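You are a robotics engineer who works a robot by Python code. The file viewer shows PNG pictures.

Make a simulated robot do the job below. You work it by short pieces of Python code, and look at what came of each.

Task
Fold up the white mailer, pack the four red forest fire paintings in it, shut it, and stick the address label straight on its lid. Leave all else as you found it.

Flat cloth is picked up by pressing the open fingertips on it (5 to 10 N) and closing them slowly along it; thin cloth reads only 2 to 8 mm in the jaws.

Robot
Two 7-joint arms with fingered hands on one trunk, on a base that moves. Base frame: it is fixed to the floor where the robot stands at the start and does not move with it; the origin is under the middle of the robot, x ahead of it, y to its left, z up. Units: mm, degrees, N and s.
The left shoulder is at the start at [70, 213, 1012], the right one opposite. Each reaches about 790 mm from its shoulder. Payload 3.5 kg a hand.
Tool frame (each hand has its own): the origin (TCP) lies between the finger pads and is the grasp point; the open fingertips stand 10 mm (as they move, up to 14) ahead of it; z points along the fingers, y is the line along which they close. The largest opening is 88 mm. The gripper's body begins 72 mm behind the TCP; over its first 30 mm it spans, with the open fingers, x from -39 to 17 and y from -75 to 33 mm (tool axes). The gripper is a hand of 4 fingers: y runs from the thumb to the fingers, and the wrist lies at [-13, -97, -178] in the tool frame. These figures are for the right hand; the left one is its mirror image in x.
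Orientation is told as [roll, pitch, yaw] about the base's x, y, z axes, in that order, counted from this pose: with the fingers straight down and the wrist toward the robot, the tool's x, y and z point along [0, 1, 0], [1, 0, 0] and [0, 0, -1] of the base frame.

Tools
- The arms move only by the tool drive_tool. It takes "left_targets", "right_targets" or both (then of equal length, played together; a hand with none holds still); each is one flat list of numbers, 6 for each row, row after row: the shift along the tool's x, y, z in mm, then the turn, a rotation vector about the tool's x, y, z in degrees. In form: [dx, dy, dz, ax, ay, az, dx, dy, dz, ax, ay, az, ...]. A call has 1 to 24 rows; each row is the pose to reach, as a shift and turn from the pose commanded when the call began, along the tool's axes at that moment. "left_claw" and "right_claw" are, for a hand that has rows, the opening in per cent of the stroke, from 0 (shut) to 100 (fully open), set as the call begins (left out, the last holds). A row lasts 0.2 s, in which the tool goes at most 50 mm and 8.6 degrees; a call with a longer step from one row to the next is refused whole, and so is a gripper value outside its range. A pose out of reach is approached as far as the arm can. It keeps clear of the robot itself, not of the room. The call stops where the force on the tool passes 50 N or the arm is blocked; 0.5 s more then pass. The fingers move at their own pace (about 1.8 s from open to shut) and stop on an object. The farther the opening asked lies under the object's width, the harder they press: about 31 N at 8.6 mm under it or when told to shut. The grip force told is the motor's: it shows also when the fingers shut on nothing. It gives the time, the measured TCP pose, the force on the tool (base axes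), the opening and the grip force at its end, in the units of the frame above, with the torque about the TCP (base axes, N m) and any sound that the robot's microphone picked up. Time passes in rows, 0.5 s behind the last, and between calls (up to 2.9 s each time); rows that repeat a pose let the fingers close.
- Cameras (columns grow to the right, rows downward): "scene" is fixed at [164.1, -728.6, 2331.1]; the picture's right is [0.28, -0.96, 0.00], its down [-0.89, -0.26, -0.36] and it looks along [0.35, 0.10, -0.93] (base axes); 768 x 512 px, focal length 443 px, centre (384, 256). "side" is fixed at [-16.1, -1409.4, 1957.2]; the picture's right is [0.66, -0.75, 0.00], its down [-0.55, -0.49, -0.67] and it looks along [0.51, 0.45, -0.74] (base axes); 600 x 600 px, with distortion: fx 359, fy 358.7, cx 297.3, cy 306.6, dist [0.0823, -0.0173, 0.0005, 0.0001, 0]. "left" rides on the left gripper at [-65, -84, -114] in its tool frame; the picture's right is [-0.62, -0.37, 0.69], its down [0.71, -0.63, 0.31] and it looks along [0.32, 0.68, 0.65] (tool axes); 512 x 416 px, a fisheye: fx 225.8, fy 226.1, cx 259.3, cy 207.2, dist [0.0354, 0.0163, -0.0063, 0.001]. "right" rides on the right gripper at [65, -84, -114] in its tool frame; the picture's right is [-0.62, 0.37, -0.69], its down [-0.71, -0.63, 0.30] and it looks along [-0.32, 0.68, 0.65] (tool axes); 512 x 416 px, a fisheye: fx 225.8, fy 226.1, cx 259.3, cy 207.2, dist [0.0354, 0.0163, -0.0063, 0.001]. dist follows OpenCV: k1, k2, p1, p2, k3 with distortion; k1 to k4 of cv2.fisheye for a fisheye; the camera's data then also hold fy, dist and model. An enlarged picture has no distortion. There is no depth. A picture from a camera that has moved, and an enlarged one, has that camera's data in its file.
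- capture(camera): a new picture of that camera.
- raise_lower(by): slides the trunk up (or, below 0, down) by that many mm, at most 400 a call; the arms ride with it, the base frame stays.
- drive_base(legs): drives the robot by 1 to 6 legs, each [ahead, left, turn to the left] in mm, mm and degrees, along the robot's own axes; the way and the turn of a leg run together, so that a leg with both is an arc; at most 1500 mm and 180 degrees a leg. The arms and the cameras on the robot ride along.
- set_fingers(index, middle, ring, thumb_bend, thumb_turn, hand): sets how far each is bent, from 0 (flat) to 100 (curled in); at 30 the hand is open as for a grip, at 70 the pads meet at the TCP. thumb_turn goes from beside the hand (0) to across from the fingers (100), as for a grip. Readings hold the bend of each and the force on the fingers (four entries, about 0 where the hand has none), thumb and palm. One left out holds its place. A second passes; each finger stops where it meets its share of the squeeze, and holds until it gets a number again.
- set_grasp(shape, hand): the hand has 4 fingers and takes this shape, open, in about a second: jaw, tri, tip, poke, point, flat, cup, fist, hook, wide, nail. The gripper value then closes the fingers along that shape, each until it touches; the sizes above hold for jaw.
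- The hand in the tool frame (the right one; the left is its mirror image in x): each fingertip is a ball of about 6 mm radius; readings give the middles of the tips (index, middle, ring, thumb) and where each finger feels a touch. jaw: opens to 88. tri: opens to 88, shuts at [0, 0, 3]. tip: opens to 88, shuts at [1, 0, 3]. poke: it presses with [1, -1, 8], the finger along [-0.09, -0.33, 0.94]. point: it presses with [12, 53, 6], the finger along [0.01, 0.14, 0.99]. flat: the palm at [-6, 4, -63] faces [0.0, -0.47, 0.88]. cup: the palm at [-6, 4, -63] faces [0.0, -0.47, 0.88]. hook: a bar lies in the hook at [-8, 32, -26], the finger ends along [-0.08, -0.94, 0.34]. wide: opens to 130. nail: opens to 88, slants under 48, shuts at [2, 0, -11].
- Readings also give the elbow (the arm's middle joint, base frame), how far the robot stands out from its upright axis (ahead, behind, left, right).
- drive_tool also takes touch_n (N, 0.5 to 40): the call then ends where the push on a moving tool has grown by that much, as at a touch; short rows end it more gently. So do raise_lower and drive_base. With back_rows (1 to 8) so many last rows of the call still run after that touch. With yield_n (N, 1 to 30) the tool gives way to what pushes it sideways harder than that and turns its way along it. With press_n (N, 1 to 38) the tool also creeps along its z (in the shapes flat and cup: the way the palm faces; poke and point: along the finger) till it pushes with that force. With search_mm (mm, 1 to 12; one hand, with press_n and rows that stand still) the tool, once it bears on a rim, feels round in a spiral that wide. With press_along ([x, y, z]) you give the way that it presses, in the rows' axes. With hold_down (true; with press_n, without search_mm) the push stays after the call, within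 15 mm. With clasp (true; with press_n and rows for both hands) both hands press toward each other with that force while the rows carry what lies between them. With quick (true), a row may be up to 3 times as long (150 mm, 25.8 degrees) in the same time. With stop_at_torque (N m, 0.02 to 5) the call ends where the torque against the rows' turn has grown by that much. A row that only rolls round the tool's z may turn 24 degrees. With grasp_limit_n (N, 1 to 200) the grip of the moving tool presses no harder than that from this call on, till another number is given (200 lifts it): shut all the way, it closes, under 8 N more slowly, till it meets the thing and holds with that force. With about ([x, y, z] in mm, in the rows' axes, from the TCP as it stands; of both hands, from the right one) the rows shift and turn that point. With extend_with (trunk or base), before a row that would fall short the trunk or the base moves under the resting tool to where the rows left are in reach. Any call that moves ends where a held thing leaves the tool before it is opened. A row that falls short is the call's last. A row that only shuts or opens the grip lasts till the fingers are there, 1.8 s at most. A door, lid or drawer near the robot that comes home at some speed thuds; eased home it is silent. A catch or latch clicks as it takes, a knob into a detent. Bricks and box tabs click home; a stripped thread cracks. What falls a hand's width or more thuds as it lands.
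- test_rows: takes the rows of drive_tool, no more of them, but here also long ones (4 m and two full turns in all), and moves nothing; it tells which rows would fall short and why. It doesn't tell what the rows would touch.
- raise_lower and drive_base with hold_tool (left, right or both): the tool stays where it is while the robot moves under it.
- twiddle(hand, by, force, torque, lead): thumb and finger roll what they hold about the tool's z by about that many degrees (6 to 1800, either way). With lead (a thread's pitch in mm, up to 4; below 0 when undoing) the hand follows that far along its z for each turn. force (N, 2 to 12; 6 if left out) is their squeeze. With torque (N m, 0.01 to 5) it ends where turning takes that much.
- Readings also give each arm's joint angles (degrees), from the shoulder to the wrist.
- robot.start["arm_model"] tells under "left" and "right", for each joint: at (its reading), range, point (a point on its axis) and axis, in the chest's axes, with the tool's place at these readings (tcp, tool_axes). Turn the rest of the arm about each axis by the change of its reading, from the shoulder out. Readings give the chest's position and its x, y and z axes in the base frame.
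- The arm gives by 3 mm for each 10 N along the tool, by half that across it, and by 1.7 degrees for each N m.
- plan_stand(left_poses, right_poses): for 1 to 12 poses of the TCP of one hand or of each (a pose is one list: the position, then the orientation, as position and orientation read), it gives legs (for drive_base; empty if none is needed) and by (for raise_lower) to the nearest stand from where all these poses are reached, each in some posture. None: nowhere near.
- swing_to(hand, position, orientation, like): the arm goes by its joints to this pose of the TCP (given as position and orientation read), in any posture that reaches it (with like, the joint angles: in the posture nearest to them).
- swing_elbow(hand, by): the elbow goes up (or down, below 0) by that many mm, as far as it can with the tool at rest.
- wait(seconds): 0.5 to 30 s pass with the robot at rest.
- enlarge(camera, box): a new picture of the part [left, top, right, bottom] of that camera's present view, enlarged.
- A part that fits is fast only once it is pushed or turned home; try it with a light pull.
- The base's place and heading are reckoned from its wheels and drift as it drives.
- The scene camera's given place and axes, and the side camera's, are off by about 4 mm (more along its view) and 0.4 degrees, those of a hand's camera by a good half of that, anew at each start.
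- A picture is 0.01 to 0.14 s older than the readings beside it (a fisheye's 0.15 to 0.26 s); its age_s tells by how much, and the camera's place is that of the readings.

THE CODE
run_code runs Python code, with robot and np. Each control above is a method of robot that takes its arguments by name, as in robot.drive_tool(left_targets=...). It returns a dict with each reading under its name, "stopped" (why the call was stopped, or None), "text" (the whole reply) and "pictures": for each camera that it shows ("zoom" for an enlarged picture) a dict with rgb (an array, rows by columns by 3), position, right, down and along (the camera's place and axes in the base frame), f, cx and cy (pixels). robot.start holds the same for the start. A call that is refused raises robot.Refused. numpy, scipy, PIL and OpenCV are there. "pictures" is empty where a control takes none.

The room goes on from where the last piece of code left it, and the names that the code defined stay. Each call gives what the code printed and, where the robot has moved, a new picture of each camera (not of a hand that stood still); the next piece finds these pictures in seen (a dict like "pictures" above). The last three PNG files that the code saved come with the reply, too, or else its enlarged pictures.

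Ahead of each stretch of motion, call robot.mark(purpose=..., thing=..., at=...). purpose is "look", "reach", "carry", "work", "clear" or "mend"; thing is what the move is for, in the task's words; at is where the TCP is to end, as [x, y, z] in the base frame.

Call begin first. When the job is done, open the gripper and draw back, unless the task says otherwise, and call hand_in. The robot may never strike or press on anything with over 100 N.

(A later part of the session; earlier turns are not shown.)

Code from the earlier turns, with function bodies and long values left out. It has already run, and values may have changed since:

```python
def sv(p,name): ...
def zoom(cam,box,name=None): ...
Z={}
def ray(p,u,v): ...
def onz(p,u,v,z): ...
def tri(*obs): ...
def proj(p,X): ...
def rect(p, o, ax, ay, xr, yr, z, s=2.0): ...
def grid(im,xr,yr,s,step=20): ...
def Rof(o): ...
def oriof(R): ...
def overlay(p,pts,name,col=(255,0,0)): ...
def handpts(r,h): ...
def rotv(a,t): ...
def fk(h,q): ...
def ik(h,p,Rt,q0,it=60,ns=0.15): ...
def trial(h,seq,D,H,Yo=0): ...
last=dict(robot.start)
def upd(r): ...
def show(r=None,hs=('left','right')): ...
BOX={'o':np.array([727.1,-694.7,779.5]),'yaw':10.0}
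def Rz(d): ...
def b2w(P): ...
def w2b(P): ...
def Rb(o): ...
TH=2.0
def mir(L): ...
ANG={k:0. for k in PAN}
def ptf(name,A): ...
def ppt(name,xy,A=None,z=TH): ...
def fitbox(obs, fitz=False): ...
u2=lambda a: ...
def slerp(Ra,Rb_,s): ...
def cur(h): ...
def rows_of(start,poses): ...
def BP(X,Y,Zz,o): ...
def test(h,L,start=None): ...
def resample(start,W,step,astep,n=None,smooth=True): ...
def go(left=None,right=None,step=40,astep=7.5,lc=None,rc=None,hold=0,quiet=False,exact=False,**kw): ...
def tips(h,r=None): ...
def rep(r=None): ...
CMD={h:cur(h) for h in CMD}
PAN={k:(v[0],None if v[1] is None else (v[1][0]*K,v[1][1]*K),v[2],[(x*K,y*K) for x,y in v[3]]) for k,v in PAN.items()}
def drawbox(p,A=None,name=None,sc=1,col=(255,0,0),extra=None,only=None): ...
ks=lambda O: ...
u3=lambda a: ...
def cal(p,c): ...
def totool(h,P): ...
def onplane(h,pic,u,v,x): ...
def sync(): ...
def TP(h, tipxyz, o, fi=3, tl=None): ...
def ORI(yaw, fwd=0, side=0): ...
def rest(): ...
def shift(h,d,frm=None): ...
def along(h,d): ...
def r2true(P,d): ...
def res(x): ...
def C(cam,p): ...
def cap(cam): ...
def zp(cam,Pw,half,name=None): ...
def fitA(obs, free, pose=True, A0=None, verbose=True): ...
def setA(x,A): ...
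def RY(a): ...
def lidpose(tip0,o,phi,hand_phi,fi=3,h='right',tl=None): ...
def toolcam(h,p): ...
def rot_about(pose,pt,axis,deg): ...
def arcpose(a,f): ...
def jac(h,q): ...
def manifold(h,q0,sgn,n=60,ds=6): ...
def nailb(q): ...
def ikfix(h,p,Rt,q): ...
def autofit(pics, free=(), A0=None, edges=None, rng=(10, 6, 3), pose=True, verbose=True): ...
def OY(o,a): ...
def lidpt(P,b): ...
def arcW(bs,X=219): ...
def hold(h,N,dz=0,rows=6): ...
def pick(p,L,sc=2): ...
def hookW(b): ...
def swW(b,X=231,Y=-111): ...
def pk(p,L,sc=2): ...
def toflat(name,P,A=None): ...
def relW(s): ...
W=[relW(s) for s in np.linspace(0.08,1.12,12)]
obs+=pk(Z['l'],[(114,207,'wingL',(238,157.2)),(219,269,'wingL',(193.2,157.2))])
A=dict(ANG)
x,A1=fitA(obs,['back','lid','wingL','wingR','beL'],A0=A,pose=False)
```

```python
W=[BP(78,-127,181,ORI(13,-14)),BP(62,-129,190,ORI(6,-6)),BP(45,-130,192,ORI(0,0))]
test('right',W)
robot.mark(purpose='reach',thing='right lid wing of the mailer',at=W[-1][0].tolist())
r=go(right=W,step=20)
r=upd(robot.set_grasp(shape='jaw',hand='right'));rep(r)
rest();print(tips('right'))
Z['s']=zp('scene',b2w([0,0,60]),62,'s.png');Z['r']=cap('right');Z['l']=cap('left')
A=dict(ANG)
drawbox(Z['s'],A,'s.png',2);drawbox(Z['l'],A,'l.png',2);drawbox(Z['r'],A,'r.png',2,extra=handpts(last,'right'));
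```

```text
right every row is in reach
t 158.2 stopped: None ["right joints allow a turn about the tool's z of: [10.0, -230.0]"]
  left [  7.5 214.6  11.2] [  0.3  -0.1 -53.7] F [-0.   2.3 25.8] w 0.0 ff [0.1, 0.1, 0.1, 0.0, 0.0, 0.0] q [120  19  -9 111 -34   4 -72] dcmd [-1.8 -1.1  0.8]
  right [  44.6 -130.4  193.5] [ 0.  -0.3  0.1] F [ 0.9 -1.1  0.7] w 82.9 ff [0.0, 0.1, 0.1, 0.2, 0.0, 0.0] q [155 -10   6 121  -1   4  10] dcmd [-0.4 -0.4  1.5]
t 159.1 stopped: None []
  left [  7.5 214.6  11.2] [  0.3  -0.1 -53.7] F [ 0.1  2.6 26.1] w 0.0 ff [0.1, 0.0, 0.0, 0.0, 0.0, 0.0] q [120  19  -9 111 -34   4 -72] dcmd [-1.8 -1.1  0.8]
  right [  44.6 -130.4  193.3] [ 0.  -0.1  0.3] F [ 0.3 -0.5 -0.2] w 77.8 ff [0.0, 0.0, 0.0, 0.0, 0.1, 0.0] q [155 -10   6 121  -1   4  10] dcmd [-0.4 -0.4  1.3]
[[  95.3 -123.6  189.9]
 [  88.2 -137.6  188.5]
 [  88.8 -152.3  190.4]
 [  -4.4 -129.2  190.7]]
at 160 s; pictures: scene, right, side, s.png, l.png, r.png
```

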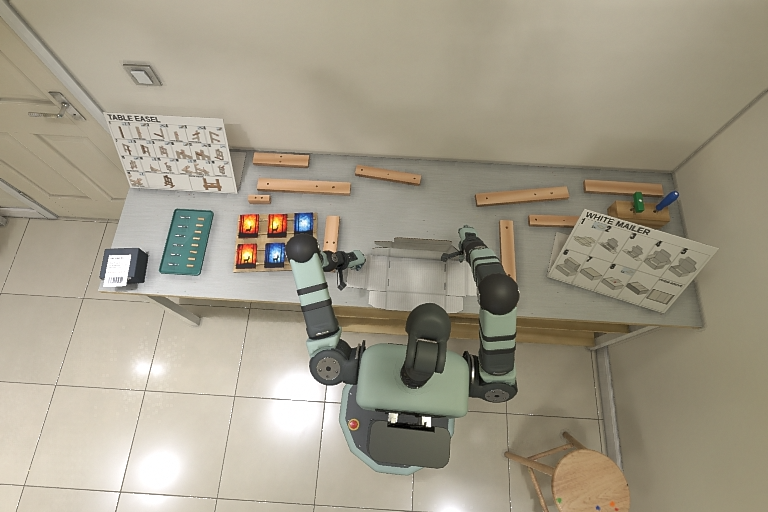

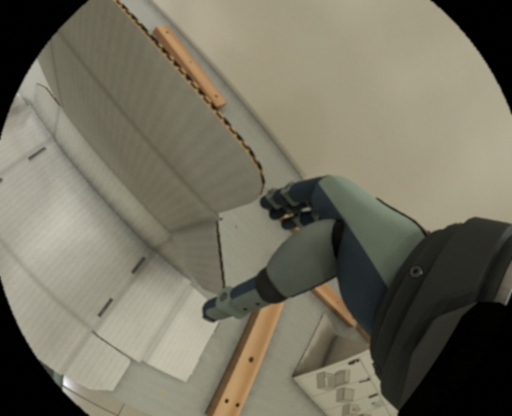

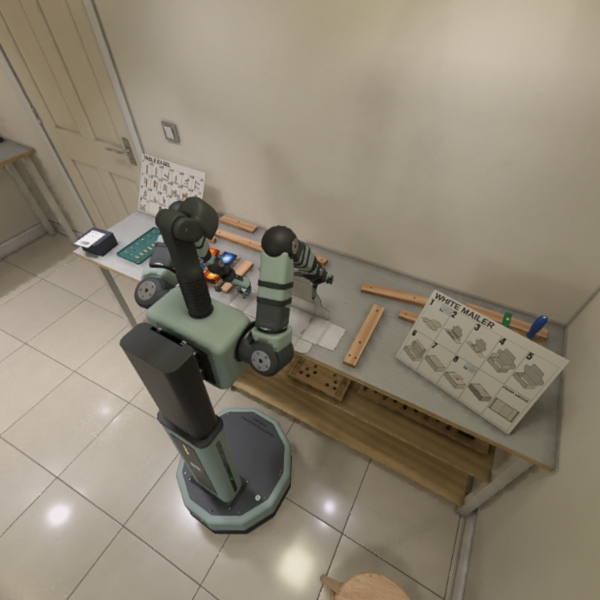

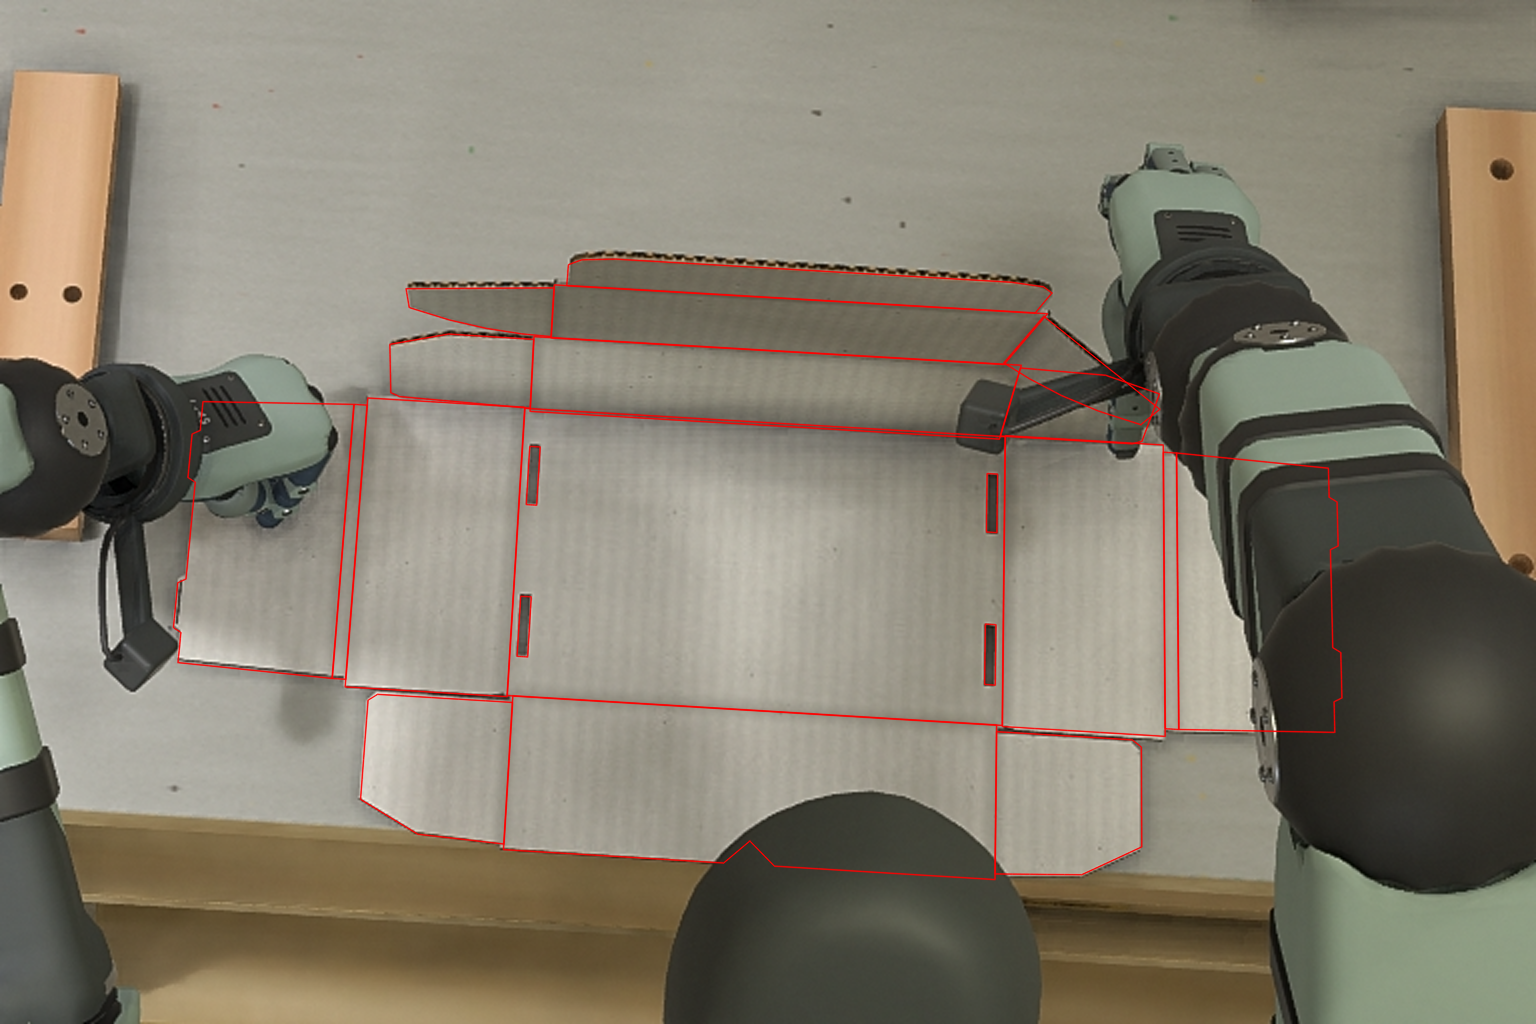

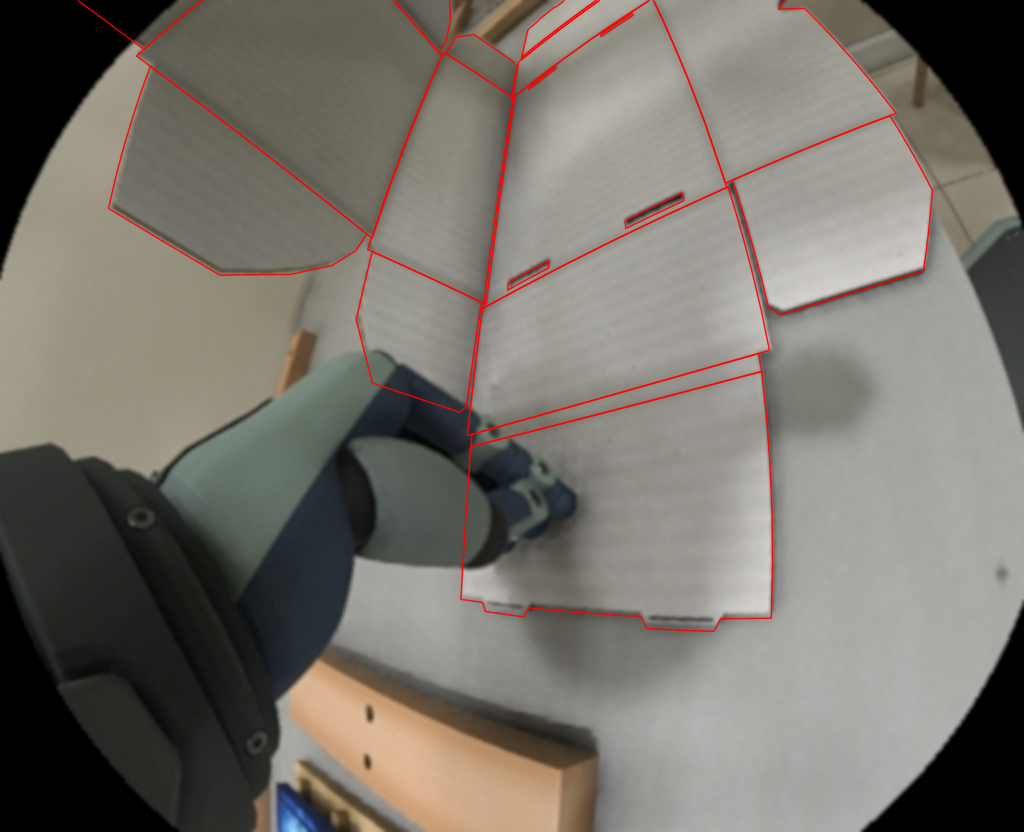

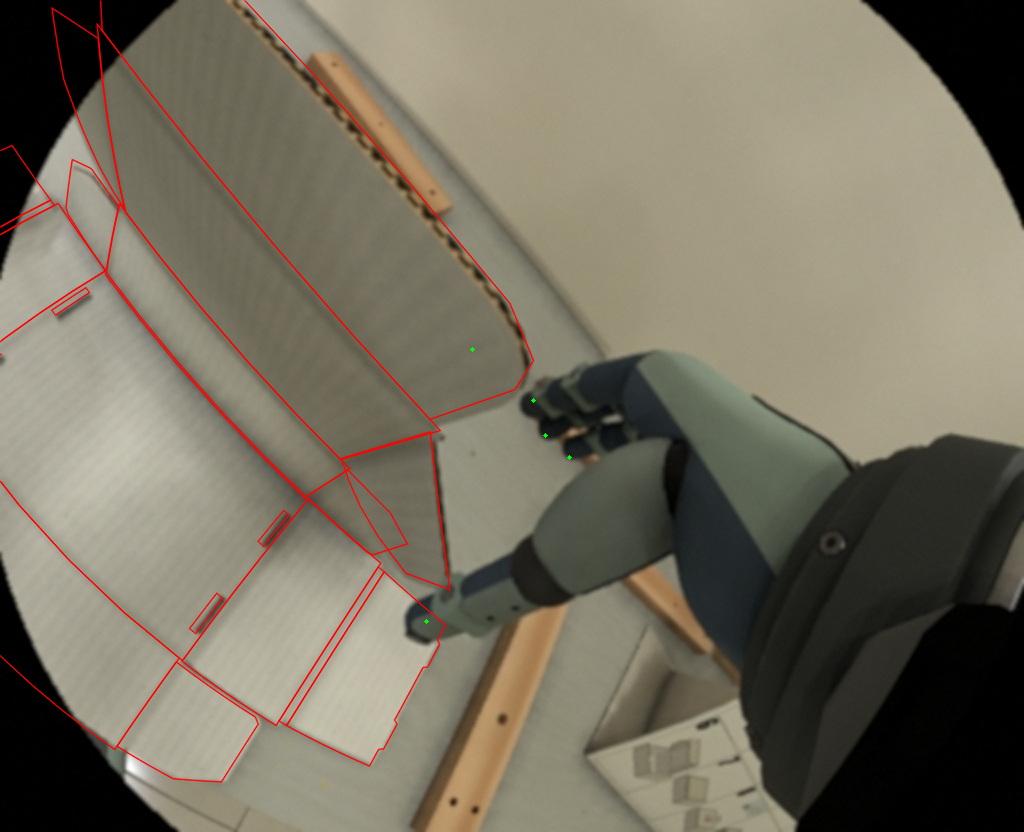

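```python
def Rzl(a): return Rz(a)
def lidR(lean,psi):
    # fingers down, leaning forward by lean, then turned about the fingers by psi (counter-clockwise seen from above)
    return Rb(ORI(0,lean))@Rz(-psi)
PW=[226,-130]
def pinchW(b,l,w,psi,lean=None,dr=0):
    A=dict(ANG);A.update(back=b,lid=l,wingR=w);P=ppt('wingR',PW,A,1.0)[0]
    v=P-[67,P[1],1];P=P+dr*v/np.linalg.norm(v)
    R=lidR(b+l-90 if lean is None else lean,psi)
    return b2w(P)-R@np.array([0,0,3.]),R
W0=[pinchW(83,20,31.7,-15,dr=14),pinchW(83,20,31.7,-22)]
W1=[pinchW(80,15,15,0,dr=0),pinchW(74,8,0,15,dr=1),pinchW(64,3,-12,27,lean=-19,dr=1.5),pinchW(55,0,-12,27,lean=-24,dr=2)]
for w in W0+W1: print(w2b(w[0]),oriof(Rz(-BOX['yaw'])@w[1]))
test('right',W0+W1)
```

```text
[  35.2 -125.2  170. ] [  3.4 -12.5 -15.4]
[  37.8 -125.2  156.2] [  4.9 -12.  -22.5]
[  62.4 -128.9  160.8] [-0. -5.  0.]
[  99.1 -130.   160.4] [ 2.1  7.7 15.1]
[ 140.3 -129.3  147.4] [ 8.9 16.9 28.3]
[ 166.2 -129.3  131.7] [11.4 21.2 29.2]
right every row is in reach
at 162 s; pictures: scene, side
```

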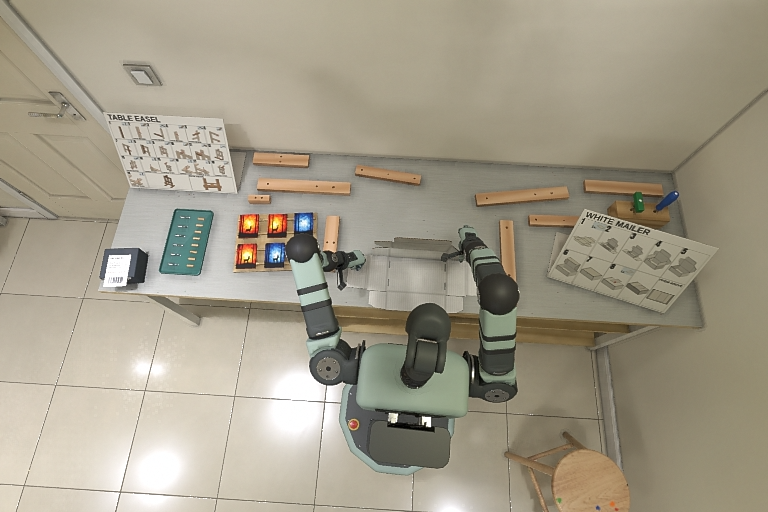

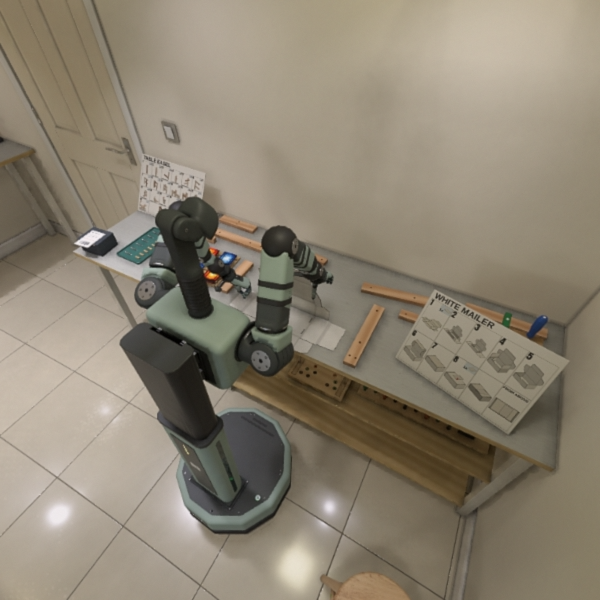

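```python
robot.mark(purpose='reach',thing='right lid wing of the mailer',at=W0[-1][0].tolist())
r=go(right=W0,step=12,astep=6,rc=45,quiet=True)
r=go(right=[W0[-1]],exact=True,rc=0)
print(last['right_fingertips'],last.get('right_grip_force'))
robot.mark(purpose='work',thing='lid of the mailer',at=W1[-1][0].tolist())
r=go(right=W1,step=14,astep=6)
print(last['right_fingertips'],last['right_contact_torque'] if 'right_contact_torque' in last else [k for k in last])
def look(A=None,half=62,ctr=(0,0,60),cams='slr'):
    A=A or ANG
    Z['s']=zp('scene',b2w(ctr),half,'s.png');Z['r']=cap('right');Z['l']=cap('left')
    drawbox(Z['s'],A,'s.png',2)
    if 'l' in cams: drawbox(Z['l'],A,'l.png',2,extra=handpts(last,'left'))
    if 'r' in cams: drawbox(Z['r'],A,'r.png',2,extra=handpts(last,'right'))
A=dict(ANG);A.update(back=55,lid=0,wingR=-12,beL=0,beR=0);look(A,70,(40,0,60))
```

```text
t 167.0 stopped: None ["right joints allow a turn about the tool's z of: [10.0, -210.0]"]
  left [  7.5 214.5  11.2] [  0.1  -0.1 -53.8] F [-0.2  1.5 26. ] w 0.0 ff [0.0, 0.0, 0.0, 0.0, 0.0, 0.1] q [120  19  -9 111 -34   4 -72] dcmd [-1.7 -1.1  0.8]
  right [  38.  -126.6  156.5] [  5.  -12.4 -22.5] F [0.8 1.6 0.5] w 0.0 ff [16.4, 8.7, 2.9, 0.0, 28.8, 0.1] q [145 -11  25 128  38  22  49] dcmd [ 0.3 -1.5  0.3]
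[[5.0, 5.1, 2.6], [-8.3, 1.9, 3.3], [-21.8, -0.6, -0.3], [1.0, -5.6, 1.6]] None
t 170.1 stopped: None ["right joints allow a turn about the tool's z of: [80.0, -30.0]"]
  left [  7.7 214.2  11.2] [  0.2  -0.1 -53.8] F [ 1.1  0.2 25.7] w 0.0 ff [0.0, 0.0, 0.0, 0.0, 0.0, 0.2] q [120  19  -9 111 -34   4 -72] dcmd [-1.5 -1.4  0.8]
  right [ 165.5 -132.2  131.2] [11.3 21.4 29. ] F [-2.5  4.3 -2.1] w 0.0 ff [20.2, 8.3, 1.1, 0.0, 29.9, 0.1] q [114   5  15  54  -1 -52 -24] dcmd [-0.7 -2.9 -0.5]
[[4.8, 5.9, 3.6], [-8.3, 1.9, 3.3], [-22.8, -1.1, -1.7], [2.0, -3.6, 1.6]] ['stopped', 'text', 'clock', 'left_position', 'left_orientation', 'left_contact_force', 'left_torque', 'left_width', 'left_gripper_force', 'left_shape', 'left_bend', 'left_finger forces', 'left_fingertips', 'left_joint angles', 'left_elbow', 'right_position', 'right_orientation', 'right_contact_force', 'right_torque', 'right_width', 'right_gripper_force', 'right_shape', 'right_bend', 'right_finger forces', 'right_fingertips', 'right_joint angles', 'right_elbow', 'trunk travel left (down, up)', 'robot x, y, heading', 'stands out', 'chest position', 'chest axes', 'pictures', 'arm_model', "left joints allow a turn about the tool's z of", "right joints allow a turn about the tool's z of", 'left_touch', 'stopped in row 5 (left hand)', 'left_mean force', 'left_still pressing with', 'right_mean force', 'stopped in row 7 (right hand)', 'right_touch', 'stopped in row 6 (right hand)', 'stopped in row 4 (right hand)', 'right hand out of reach, approached as far as the arm can', 'stopped in row 5 (right hand)']
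at 170 s; pictures: scene, right, side, s.png, l.png, r.png
```

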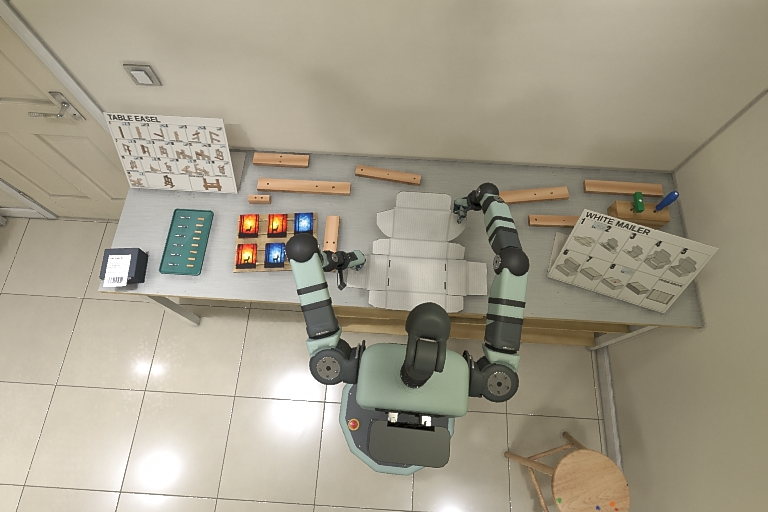

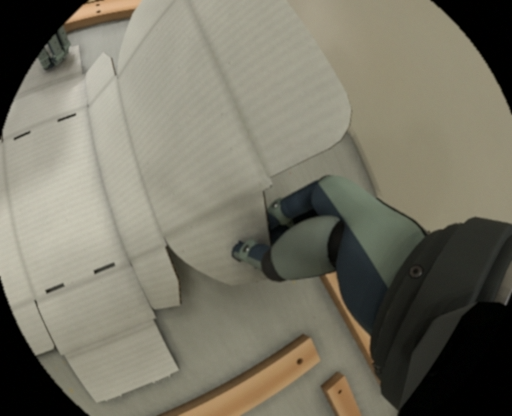

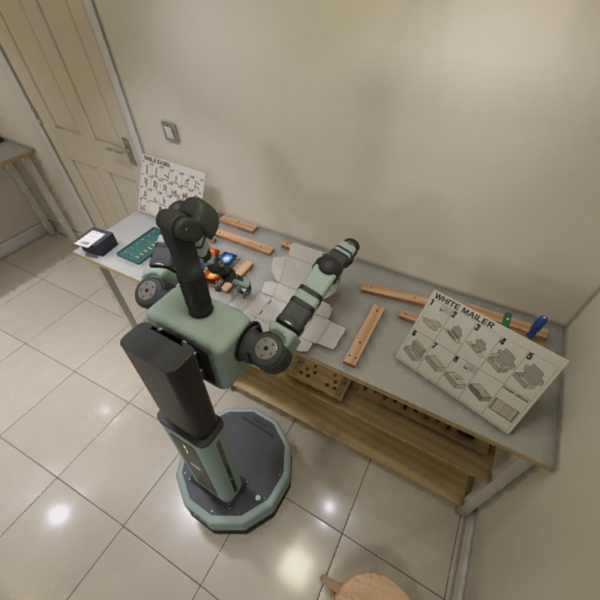

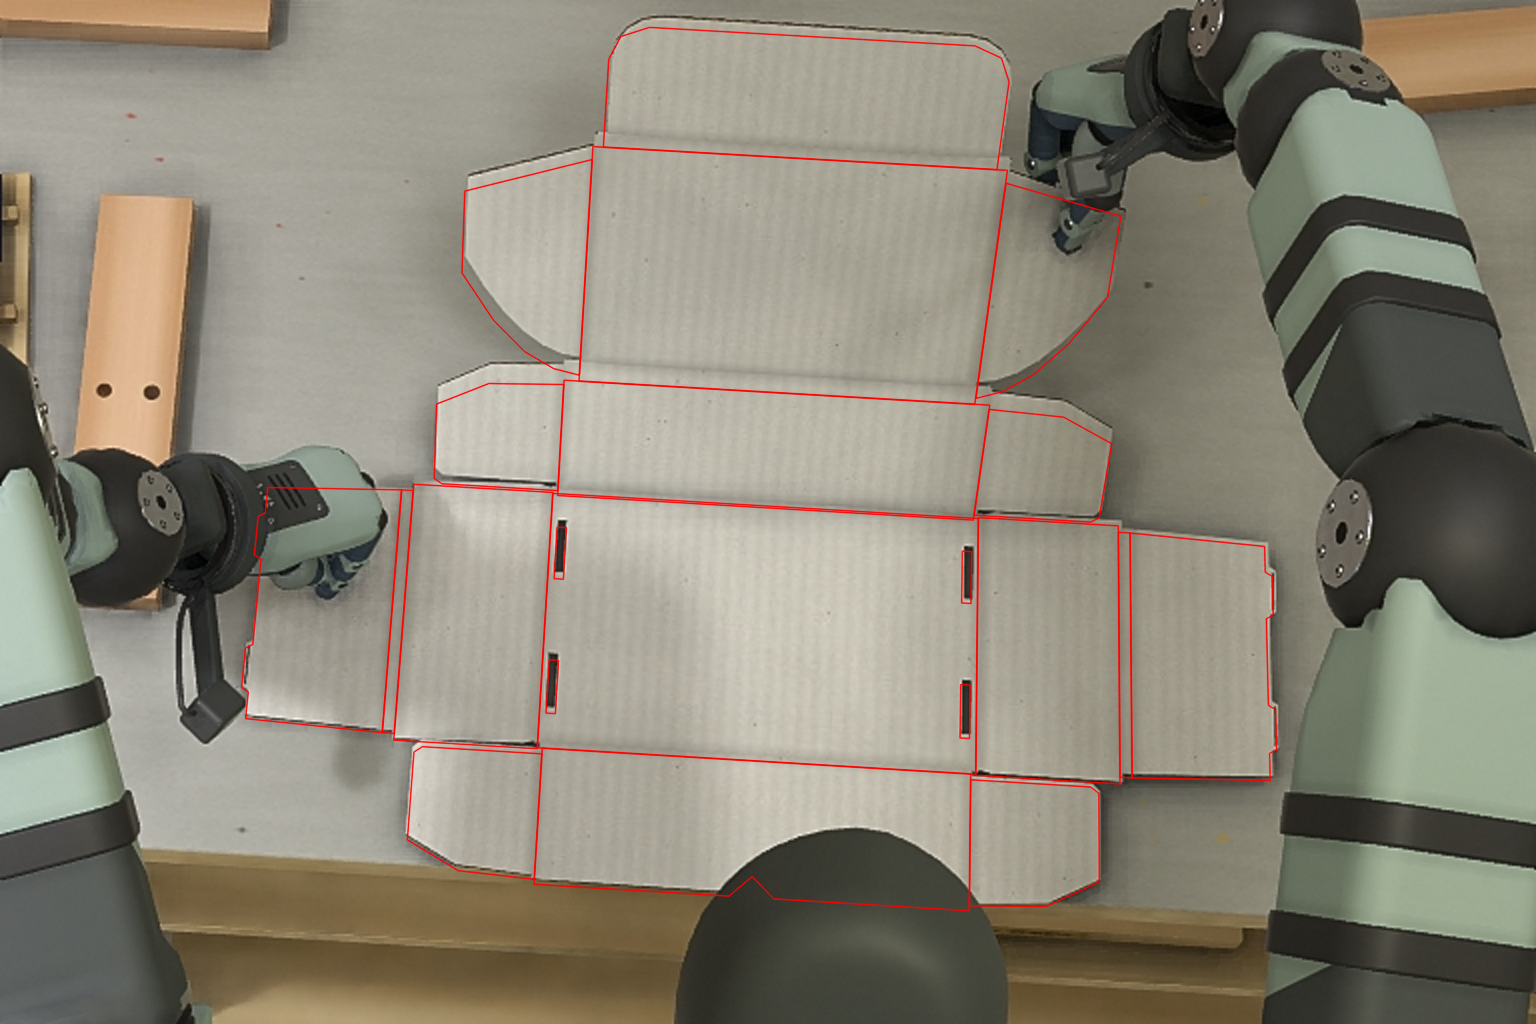

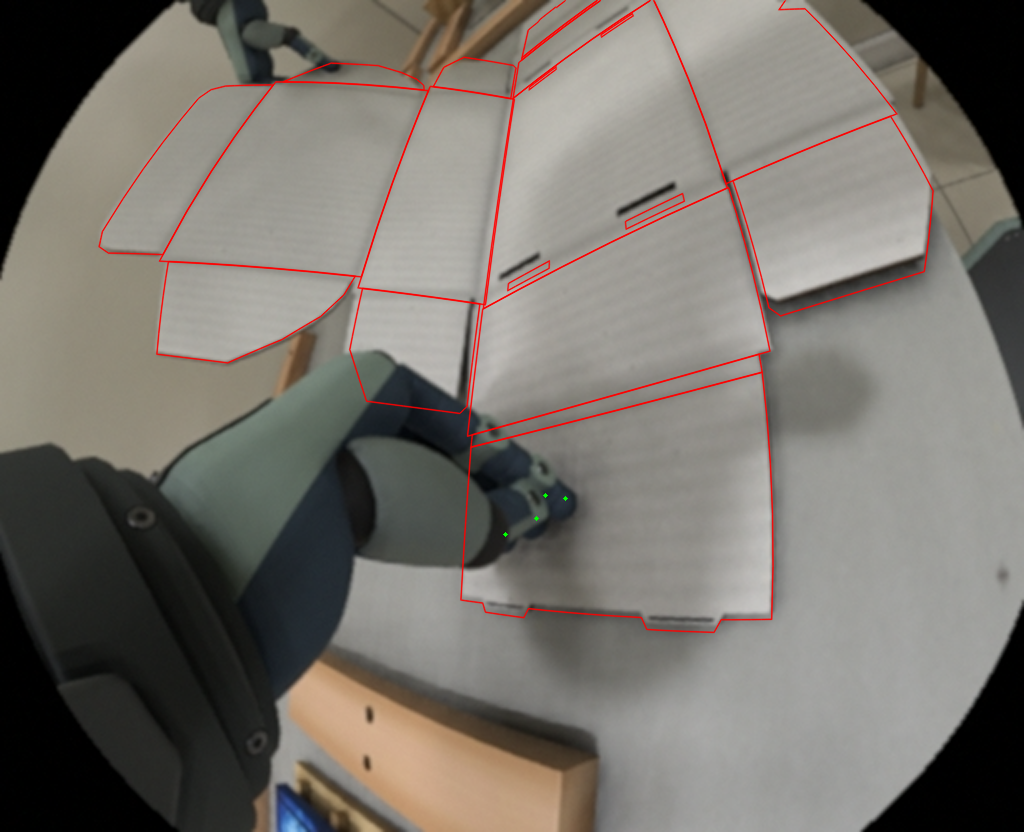

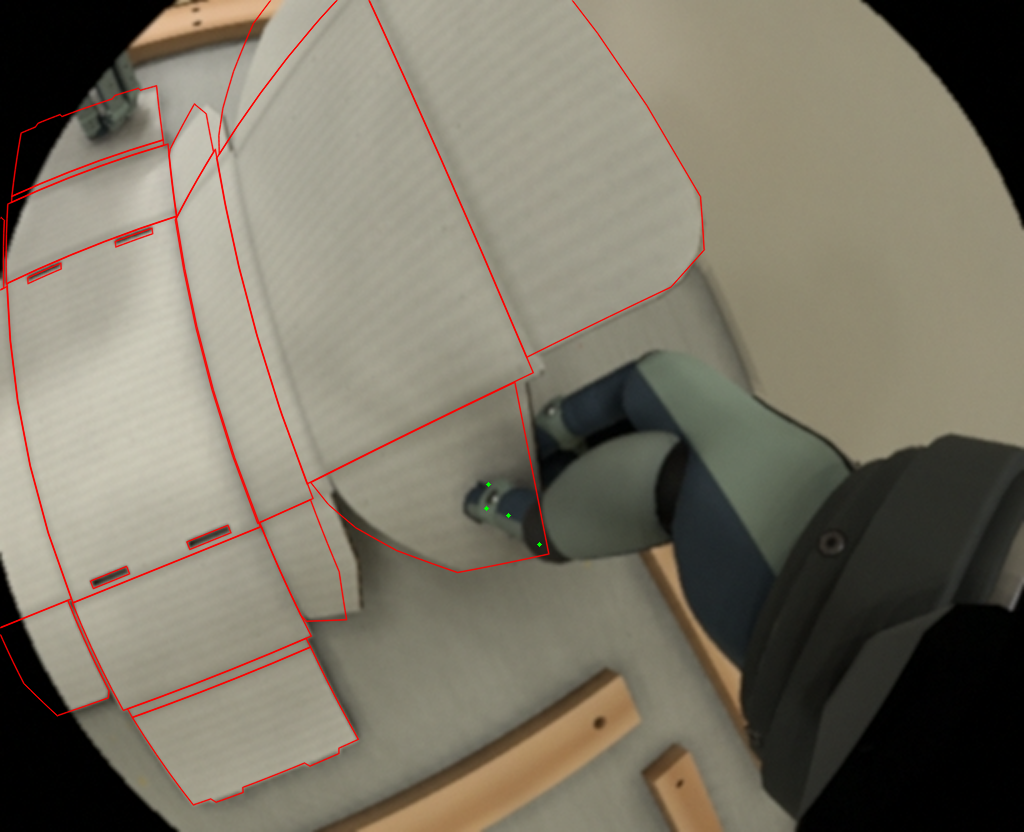

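```python
def ptf(name,A):
    par,hp,ha,_=PAN[name]
    if par is None:
        R=rotv([1,0,0],np.radians(A.get('roll',0)))@rotv([0,1,0],np.radians(A.get('pitch',0)))
        return R,np.array([0,0,A.get('dz',0.)])
    R,t=ptf(par,A);p=np.array([hp[0],hp[1],TH/2]);Q=rotv([ha[0],ha[1],0],np.radians(A.get(name,0)))
    return R@Q,R@(p-Q@p)+t
ANG.update(roll=0,pitch=0,dz=0)
obs=pk(Z['s'],[(469,176,'wingL',(238,157.2)),(463,258,'wingL',(193.2,157.2)),(596,132,'lid',(265.7,97.6)),(1009,157,'lid',(265.7,-97.6)),(565,361,'back',(135.5,105)),(437,386,'beL',(117.3,167.6)),(1112,428,'beR',(117.3,-167.6)),(1125,210,'wingR',(238,-157.2)),(561,548,'bottom',(35.2,102)),(553,681,'bottom',(-35.2,102)),(968,572,'bottom',(35.2,-102)),(966,707,'bottom',(-35.2,-102))])
obs+=pk(Z['l'],[(157,354,'wingL',(238,157.2)),(228,363,'wingL',(193.2,157.2)),(520,266,'bottom',(35.2,102)),(647,199,'bottom',(-35.2,102))])
obs+=pk(Z['r'],[(544,370,'lid',(265.7,-97.6)),(362,609,'beR',(117.3,-167.6)),(209,537,'bottom',(35.2,-102)),(110,577,'bottom',(-35.2,-102))])
A.update(roll=0,pitch=0,dz=0)
x,A1=fitA(obs,['back','lid','wingL','wingR','roll','dz'],A0=A,pose=True)
print(toflat('wingR',tips('right'),A1))
```

```text
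pose [ 707.1 -726.1   12.5] angles {'back': 42.4, 'lid': 14.6, 'wingL': 1.5, 'wingR': -4.8, 'roll': 0.9, 'dz': 4.8} 
res [-0.2  1.   0.9  0.   0.5  0.5  0.2  0.3  0.3  0.2  0.4  1.2 -1.1  0.2 -0.2  0.1 -0.4  0.1 -0.   0.6 -0.2  0.1  0.4 -0.1 -0.3  0.6 -1.   1.5 -0.9  1.5 -0.9  0.6  2.7  0.8  0.8  0.2 -0.1  0.  -0.7
  0.9]
[[ 226.7 -123.1    3.6]
 [ 227.6 -136.8    2.6]
 [ 233.3 -151.2    0.8]
 [ 227.6 -129.2   11.6]]
at 170 s; pictures: none, as the robot has not moved
```

```python
PW=[227,-126.8]
W2=[pinchW(52,20,3,20,lean=-14),pinchW(66,27,10,15,lean=0),pinchW(80,31,12,15,lean=12),pinchW(96,33,12,15,lean=22),pinchW(113,34,12,15,lean=31)]
W3=[pinchW(96,28,12,12,lean=22),pinchW(78,20,10,5,lean=8)]
for w in W2+W3: print(w2b(w[0]),oriof(Rz(-BOX['yaw'])@w[1]))
test('right',W2+W3)
```

```text
[ 136.7 -126.8  145.3] [ 4.9 13.1 20.6]
[  85.1 -126.4  157.7] [ 0.  0. 15.]
[  39.9 -126.2  154.6] [ -3.1 -11.6  15.3]
[  -3.5 -126.2  139.2] [ -6.  -21.2  16.1]
[ -41.3 -126.2  111.4] [ -8.8 -29.8  17.4]
[   2.6 -126.2  144.3] [ -4.8 -21.5  12.9]
[  63.1 -126.4  160.8] [-0.7 -8.   5. ]
right right hand would fall short: row 5 (row 5: joint 4 at its end (1 is at the shoulder); short by 30.0 mm and 6.0 degrees; another posture of the arm reaches the last pose; with extend_with the robot looks for a place from which the rows are in reach)
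at 170 s; pictures: scene, side
```

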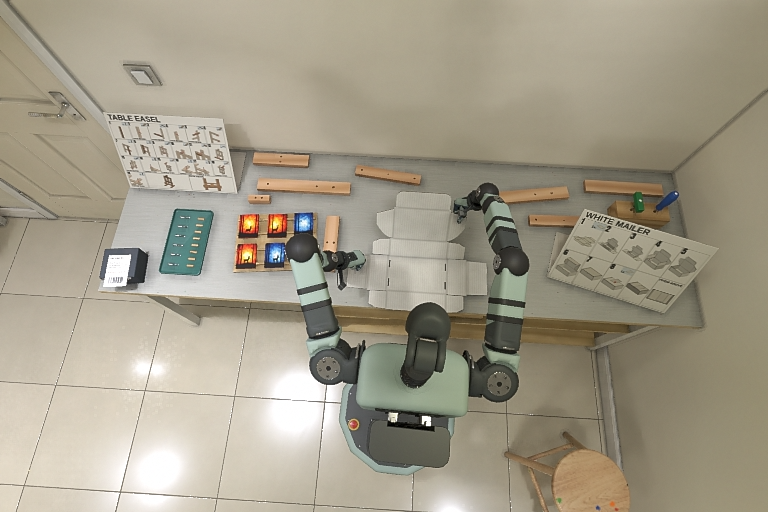

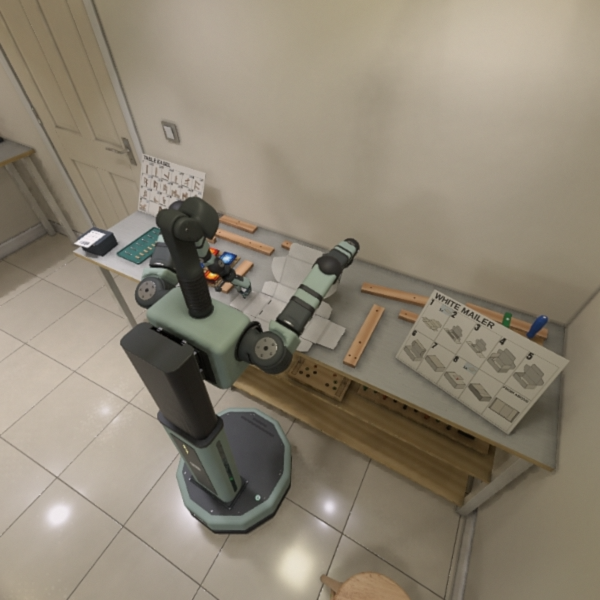

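```python
def pinchW(b,l,w,psi,lean=None,dr=0,side=0):
    A=dict(ANG);A.update(back=b,lid=l,wingR=w);P=ppt('wingR',PW,A,1.0)[0]
    v=P-[67,P[1],1];P=P+dr*v/np.linalg.norm(v)
    R=lidR(b+l-90 if lean is None else lean,psi)@rotv([0,1,0],np.radians(side))
    return b2w(P)-R@np.array([0,0,3.]),R
for sd,ln in [(15,26),(25,28),(0,20)]:
    W2=[pinchW(52,20,3,20,lean=-14),pinchW(66,27,10,18,lean=0,side=sd*.2),pinchW(80,31,12,18,lean=11,side=sd*.5),pinchW(96,33,12,20,lean=ln-8,side=sd*.8),pinchW(113,34,12,24,lean=ln,side=sd)]
    W3=[pinchW(96,28,12,18,lean=ln-8,side=sd),pinchW(78,20,10,10,lean=8,side=sd)]
    print(sd,ln,w2b(W2[-1][0]+W2[-1][1]@[-13,-97,-178]));test('right',W2+W3)
```

```text
15 26 [-172.8 -219.9  234.6]
right every row is in reach
25 28 [-160.7 -246.3  224. ]
right every row is in reach
0 20 [-179.9 -177.5  250.4]
right right hand would fall short: row 5 (row 5: joint 4 at its end (1 is at the shoulder); short by 9.0 mm and 2.0 degrees; another posture of the arm reaches the last pose; with extend_with the robot looks for a place from which the rows are in reach)
at 170 s; pictures: scene, side
```

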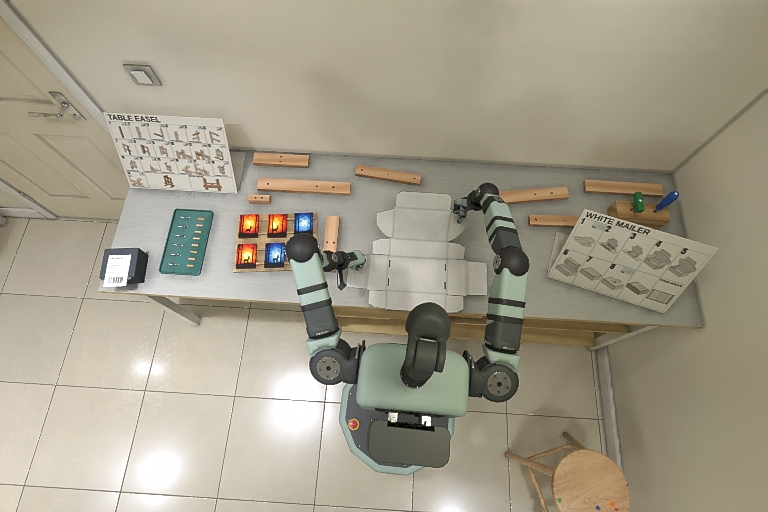

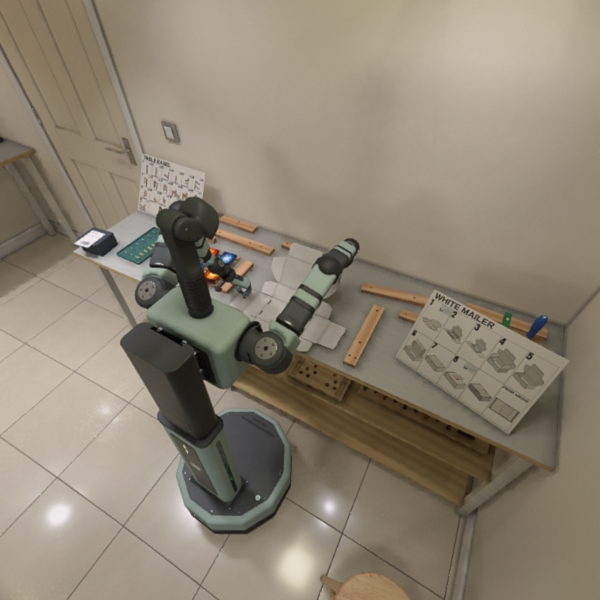

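```python
sd,ln=20,28
W2=[pinchW(52,20,3,20,lean=-14),pinchW(66,27,10,18,lean=0,side=sd*.2),pinchW(80,31,12,18,lean=11,side=sd*.5),pinchW(96,33,12,20,lean=ln-8,side=sd*.8),pinchW(115,34,12,24,lean=ln,side=sd)]
W3=[pinchW(104,30,12,20,lean=ln-4,side=sd),pinchW(94,26,12,15,lean=ln-10,side=sd),pinchW(80,20,10,8,lean=8,side=sd)]
test('right',W2+W3)
robot.mark(purpose='work',thing='back wall of the mailer',at=W2[-1][0].tolist())
r=go(right=W2,step=18,astep=6)
A=dict(ANG);A.update(back=115,lid=34,wingR=12,beL=0,beR=0);look(A,62,(0,0,60))
```

```text
right every row is in reach
t 173.0 stopped: None ["right joints allow a turn about the tool's z of: [10.0, -160.0]"]
  left [  7.  215.8  11. ] [  0.5   0.  -53.8] F [ 1.7  2.7 25.3] w 0.0 ff [0.0, 0.1, 0.1, 0.1, 0.0, 0.0] q [120  19  -9 110 -34   4 -72] dcmd [-2.2  0.2  0.6]
  right [ -44.6 -133.   116.2] [  7.2 -26.9  25.9] F [-3.  -7.3 12.9] w 0.0 ff [22.9, 18.2, 1.2, 0.1, 35.5, 0.1] q [124  51   4 142 -41  33 -96] dcmd [-0.2 -5.9  8.5]
at 173 s; pictures: scene, right, side, s.png, l.png, r.png
```

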